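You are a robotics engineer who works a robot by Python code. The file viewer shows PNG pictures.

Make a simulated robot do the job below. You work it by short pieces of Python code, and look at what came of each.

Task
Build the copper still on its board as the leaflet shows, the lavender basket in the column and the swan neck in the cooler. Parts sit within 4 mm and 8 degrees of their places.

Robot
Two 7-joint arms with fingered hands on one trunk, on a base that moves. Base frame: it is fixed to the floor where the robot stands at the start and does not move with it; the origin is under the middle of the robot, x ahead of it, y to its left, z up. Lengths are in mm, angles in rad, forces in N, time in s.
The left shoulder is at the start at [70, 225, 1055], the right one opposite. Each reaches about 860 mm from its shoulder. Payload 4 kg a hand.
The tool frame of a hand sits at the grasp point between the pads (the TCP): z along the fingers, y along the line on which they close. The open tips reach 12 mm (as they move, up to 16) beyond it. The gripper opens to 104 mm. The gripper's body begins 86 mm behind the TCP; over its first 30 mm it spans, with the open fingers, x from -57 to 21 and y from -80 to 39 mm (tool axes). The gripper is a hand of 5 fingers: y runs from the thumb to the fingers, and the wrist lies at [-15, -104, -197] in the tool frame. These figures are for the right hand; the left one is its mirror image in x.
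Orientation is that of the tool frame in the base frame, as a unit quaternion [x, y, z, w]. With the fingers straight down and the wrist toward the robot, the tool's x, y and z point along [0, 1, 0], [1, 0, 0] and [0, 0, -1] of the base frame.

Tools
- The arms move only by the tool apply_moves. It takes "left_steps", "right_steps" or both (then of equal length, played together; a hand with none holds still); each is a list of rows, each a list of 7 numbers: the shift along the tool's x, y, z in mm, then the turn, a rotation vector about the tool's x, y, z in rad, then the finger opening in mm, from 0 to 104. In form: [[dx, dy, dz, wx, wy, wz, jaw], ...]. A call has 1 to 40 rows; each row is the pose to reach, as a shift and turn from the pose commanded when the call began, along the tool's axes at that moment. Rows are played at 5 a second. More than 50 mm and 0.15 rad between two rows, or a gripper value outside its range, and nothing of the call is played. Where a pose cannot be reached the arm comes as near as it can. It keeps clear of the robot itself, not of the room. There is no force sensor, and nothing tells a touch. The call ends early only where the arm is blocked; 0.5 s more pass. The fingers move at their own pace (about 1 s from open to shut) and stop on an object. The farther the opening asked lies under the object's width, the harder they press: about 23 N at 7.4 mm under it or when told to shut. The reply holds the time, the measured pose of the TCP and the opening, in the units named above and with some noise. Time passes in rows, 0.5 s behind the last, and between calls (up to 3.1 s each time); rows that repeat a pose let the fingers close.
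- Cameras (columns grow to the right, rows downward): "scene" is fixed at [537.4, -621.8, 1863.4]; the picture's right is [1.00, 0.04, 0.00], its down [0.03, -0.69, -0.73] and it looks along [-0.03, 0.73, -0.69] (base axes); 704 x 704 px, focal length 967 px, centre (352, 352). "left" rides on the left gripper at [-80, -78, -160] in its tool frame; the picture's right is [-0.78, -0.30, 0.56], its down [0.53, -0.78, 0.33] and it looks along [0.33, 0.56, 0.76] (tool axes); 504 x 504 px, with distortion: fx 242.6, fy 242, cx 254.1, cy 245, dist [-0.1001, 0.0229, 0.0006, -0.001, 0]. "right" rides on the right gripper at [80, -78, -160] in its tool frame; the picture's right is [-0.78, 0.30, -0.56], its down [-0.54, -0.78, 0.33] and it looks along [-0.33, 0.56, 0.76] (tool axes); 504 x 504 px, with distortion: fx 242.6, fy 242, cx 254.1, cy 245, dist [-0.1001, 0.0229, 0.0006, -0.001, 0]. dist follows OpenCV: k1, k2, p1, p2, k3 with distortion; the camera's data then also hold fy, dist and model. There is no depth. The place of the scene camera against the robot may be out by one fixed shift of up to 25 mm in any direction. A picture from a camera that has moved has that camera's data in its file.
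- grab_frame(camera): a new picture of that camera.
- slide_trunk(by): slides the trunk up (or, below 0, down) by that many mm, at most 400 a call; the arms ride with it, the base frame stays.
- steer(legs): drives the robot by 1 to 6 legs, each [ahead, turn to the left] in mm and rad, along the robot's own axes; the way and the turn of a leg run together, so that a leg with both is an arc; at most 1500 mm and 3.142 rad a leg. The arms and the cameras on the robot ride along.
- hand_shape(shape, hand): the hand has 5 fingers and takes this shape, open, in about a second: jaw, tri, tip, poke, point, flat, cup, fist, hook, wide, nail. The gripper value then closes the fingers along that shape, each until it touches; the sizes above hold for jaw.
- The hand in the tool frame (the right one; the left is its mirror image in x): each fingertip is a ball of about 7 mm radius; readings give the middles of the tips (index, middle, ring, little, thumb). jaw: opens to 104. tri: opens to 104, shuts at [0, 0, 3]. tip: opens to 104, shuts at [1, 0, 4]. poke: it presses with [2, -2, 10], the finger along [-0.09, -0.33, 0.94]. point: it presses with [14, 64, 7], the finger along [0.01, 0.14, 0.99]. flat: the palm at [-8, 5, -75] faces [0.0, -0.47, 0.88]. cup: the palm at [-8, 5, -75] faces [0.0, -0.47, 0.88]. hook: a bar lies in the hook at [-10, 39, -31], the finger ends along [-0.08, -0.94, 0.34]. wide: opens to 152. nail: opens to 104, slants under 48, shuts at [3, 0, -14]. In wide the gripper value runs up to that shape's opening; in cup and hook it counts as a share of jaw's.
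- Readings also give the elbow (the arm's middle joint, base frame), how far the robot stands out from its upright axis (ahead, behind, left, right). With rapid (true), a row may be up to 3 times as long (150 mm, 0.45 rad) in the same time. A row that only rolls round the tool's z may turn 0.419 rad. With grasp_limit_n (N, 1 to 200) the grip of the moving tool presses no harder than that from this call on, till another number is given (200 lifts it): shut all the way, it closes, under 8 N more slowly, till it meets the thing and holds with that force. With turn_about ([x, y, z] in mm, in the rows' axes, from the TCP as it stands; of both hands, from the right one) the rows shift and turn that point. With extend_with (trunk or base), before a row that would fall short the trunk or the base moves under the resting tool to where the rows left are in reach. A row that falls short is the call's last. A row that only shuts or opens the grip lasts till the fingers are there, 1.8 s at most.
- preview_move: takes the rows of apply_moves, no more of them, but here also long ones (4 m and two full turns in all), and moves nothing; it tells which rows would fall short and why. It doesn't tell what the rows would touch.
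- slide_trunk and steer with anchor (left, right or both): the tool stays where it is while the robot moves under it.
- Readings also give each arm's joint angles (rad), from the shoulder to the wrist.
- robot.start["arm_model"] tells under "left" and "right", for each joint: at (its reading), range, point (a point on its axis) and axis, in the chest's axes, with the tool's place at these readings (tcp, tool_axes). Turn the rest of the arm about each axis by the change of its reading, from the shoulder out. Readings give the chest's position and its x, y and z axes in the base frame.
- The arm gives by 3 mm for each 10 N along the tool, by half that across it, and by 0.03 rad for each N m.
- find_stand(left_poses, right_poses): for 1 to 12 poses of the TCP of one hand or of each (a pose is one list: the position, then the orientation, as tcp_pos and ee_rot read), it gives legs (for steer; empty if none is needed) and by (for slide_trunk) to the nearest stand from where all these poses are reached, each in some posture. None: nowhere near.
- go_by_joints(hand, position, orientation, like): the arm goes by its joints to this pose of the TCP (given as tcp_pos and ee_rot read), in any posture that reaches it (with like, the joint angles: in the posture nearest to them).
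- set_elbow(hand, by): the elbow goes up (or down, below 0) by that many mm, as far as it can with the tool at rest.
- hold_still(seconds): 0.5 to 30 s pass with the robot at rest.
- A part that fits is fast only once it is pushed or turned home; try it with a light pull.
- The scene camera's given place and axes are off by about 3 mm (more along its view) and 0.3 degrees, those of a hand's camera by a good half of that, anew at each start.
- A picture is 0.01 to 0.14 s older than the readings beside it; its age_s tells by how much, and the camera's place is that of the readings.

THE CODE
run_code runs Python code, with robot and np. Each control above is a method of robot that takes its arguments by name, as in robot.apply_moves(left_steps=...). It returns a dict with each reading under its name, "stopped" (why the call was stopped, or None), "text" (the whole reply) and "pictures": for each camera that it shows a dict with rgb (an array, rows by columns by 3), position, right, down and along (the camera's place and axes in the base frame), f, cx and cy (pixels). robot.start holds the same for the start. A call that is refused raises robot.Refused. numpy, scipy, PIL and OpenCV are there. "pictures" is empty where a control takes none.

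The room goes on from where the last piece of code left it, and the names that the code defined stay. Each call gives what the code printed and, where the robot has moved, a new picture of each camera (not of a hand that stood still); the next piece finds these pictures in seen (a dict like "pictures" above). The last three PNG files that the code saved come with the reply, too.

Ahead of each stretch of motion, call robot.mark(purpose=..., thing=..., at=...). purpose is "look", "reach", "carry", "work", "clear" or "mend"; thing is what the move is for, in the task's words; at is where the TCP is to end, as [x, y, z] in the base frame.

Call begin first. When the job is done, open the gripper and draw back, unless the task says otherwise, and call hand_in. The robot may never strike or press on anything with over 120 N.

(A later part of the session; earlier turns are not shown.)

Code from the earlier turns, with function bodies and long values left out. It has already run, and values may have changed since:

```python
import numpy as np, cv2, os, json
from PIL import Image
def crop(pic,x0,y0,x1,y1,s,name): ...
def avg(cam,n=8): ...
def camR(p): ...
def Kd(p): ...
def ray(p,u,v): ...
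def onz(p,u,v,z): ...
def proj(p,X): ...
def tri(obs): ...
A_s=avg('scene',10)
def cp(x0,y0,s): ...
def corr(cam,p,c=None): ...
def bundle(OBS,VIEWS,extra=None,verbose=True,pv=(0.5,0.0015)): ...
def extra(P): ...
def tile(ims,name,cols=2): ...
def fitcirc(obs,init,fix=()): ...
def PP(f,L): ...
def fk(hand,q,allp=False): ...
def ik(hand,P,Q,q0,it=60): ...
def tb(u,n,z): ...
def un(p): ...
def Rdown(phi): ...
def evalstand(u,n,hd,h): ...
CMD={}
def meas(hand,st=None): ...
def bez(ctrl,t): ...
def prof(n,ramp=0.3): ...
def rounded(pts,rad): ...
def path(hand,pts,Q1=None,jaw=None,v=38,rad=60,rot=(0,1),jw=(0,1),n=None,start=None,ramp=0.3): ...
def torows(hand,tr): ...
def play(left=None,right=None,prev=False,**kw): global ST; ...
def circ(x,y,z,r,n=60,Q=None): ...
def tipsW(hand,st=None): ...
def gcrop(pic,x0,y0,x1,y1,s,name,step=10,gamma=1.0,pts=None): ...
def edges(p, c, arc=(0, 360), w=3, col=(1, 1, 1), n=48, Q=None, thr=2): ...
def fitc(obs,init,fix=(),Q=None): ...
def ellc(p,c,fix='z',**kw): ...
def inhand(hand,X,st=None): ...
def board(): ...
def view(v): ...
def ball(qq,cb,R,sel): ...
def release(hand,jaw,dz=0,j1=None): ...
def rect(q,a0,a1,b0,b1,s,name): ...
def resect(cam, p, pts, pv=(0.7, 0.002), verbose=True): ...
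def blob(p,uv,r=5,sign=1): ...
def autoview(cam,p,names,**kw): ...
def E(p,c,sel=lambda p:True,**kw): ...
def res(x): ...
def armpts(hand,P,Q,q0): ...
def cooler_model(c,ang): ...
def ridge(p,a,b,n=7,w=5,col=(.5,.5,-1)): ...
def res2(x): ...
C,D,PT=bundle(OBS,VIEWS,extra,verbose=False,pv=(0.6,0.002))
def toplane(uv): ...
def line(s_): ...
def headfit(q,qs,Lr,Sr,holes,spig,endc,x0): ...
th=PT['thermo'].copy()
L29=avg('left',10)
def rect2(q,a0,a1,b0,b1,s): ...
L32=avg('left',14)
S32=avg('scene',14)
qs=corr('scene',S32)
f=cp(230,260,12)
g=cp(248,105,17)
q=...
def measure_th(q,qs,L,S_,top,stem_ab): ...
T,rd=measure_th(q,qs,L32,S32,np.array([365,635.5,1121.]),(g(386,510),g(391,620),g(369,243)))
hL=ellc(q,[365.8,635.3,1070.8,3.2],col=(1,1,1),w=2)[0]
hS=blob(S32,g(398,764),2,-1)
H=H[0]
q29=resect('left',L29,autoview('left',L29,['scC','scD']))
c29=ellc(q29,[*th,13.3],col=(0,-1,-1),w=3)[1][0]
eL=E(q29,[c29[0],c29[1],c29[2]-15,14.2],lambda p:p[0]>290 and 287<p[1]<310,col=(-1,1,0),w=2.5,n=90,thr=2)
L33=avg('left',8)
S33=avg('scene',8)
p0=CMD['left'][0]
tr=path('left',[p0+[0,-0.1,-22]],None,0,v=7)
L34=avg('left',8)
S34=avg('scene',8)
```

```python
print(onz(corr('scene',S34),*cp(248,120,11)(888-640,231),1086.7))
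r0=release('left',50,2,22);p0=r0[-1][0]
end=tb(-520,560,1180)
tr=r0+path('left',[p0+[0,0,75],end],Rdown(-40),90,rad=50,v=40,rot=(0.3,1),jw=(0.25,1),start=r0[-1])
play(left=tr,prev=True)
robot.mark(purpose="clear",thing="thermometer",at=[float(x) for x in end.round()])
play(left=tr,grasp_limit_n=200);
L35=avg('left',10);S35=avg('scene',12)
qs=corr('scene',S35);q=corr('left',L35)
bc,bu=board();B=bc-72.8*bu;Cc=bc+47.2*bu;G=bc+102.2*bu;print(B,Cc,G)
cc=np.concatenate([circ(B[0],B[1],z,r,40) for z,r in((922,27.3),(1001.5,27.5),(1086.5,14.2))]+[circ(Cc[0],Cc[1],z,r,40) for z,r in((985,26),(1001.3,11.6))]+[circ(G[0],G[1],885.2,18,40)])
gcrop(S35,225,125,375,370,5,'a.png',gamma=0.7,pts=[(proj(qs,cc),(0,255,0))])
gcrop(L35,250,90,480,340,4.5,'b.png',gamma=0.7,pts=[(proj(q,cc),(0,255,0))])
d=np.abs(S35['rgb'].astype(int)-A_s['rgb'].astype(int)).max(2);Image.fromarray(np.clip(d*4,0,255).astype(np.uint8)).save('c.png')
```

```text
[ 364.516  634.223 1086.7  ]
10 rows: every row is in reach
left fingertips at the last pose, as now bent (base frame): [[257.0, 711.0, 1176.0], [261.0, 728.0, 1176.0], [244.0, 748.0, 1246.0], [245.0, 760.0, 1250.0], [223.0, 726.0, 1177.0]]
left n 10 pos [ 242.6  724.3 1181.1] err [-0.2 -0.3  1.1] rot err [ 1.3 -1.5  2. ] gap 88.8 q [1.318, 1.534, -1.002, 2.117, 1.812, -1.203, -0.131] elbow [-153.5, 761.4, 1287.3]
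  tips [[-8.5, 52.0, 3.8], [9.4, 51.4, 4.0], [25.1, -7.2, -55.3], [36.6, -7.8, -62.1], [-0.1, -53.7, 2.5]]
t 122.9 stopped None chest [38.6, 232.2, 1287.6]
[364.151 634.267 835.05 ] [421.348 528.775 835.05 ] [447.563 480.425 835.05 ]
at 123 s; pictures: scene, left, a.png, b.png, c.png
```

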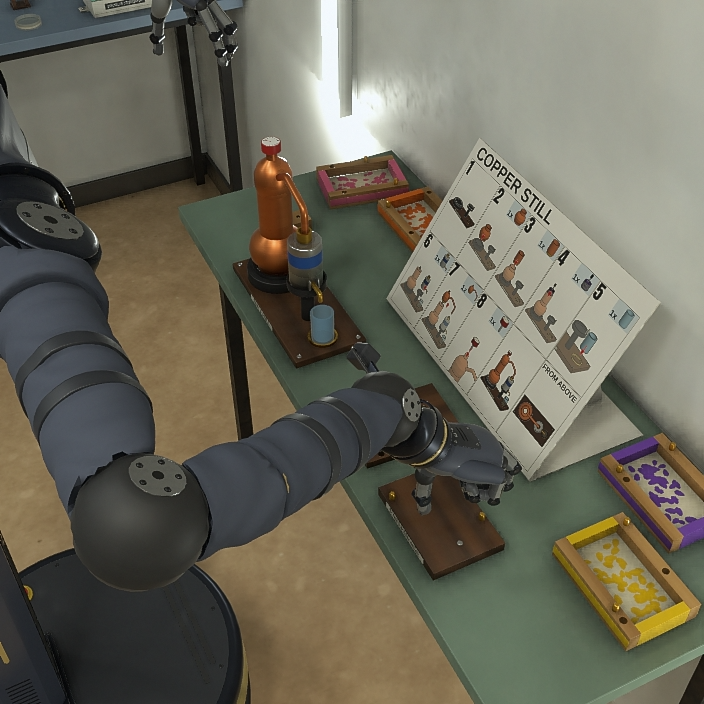

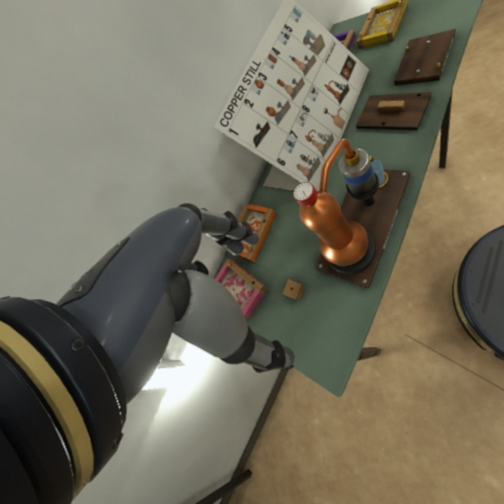

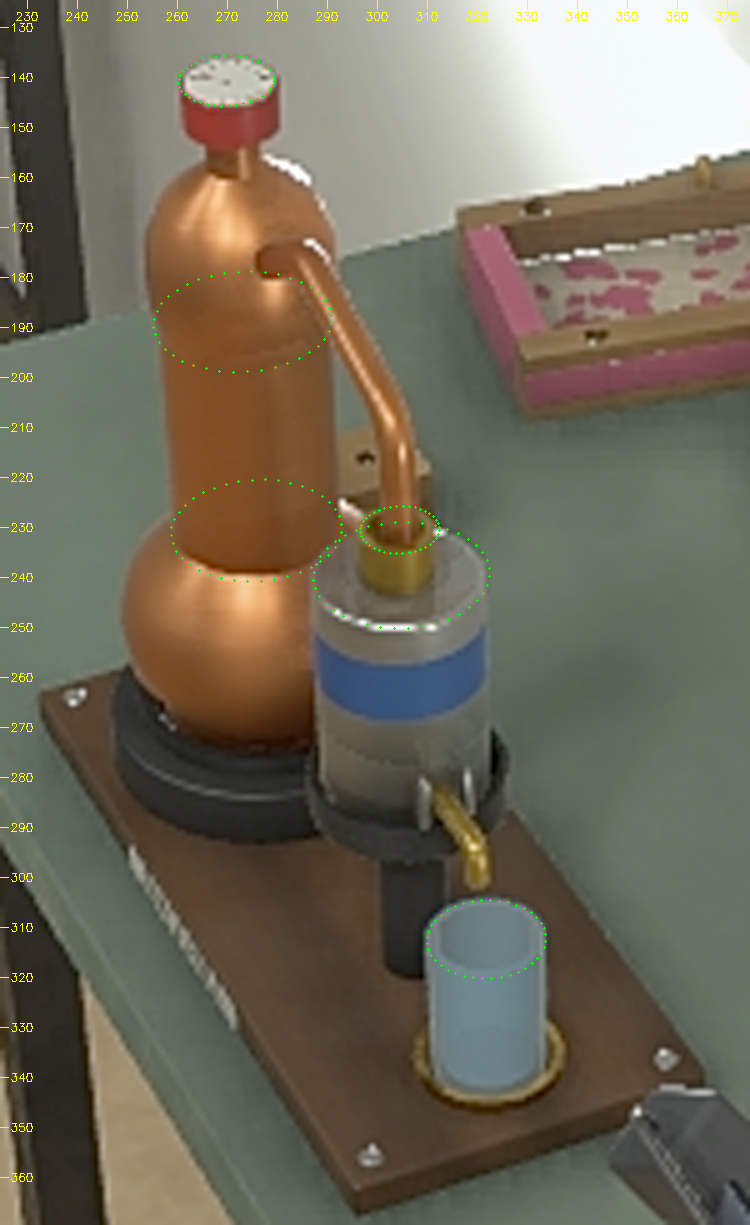

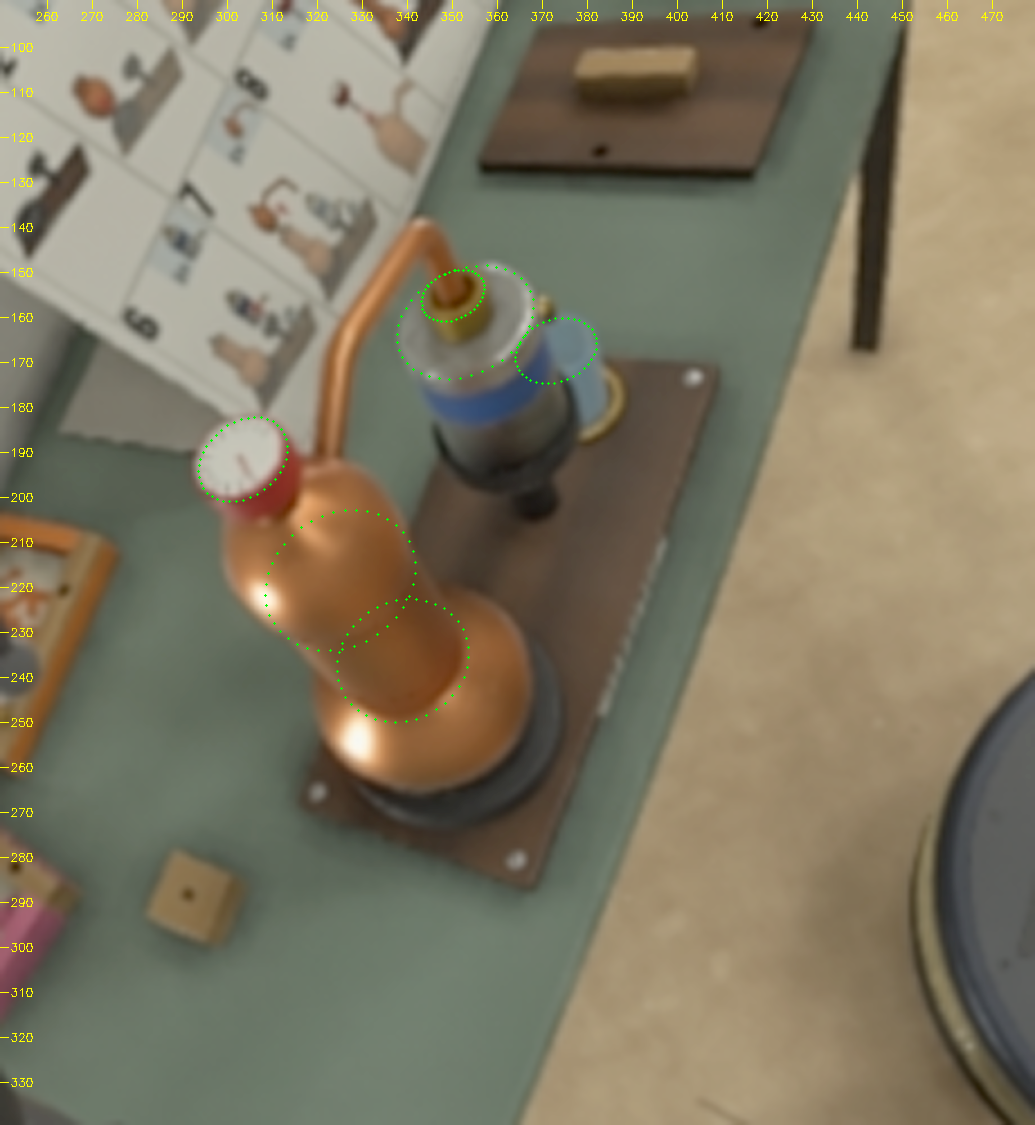

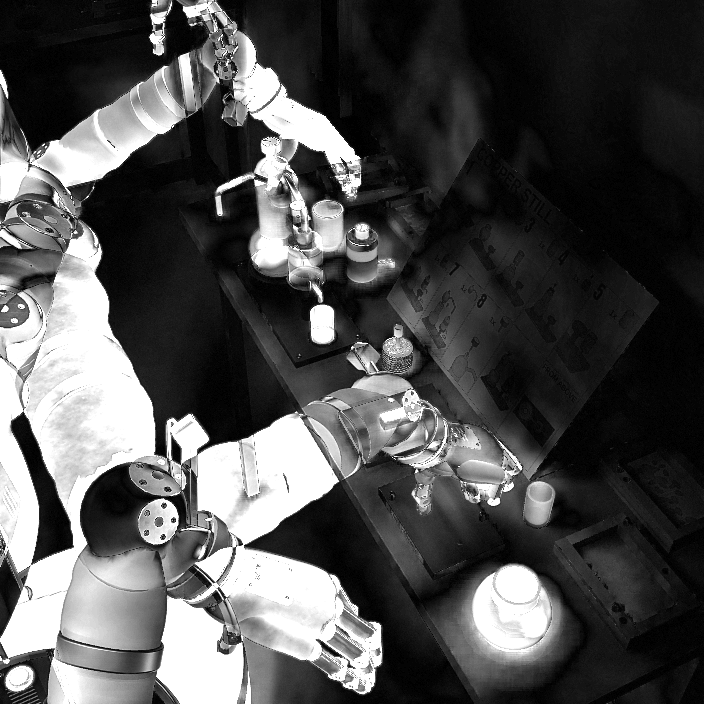

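Request:
hand_in()

```text
Handed in.
```

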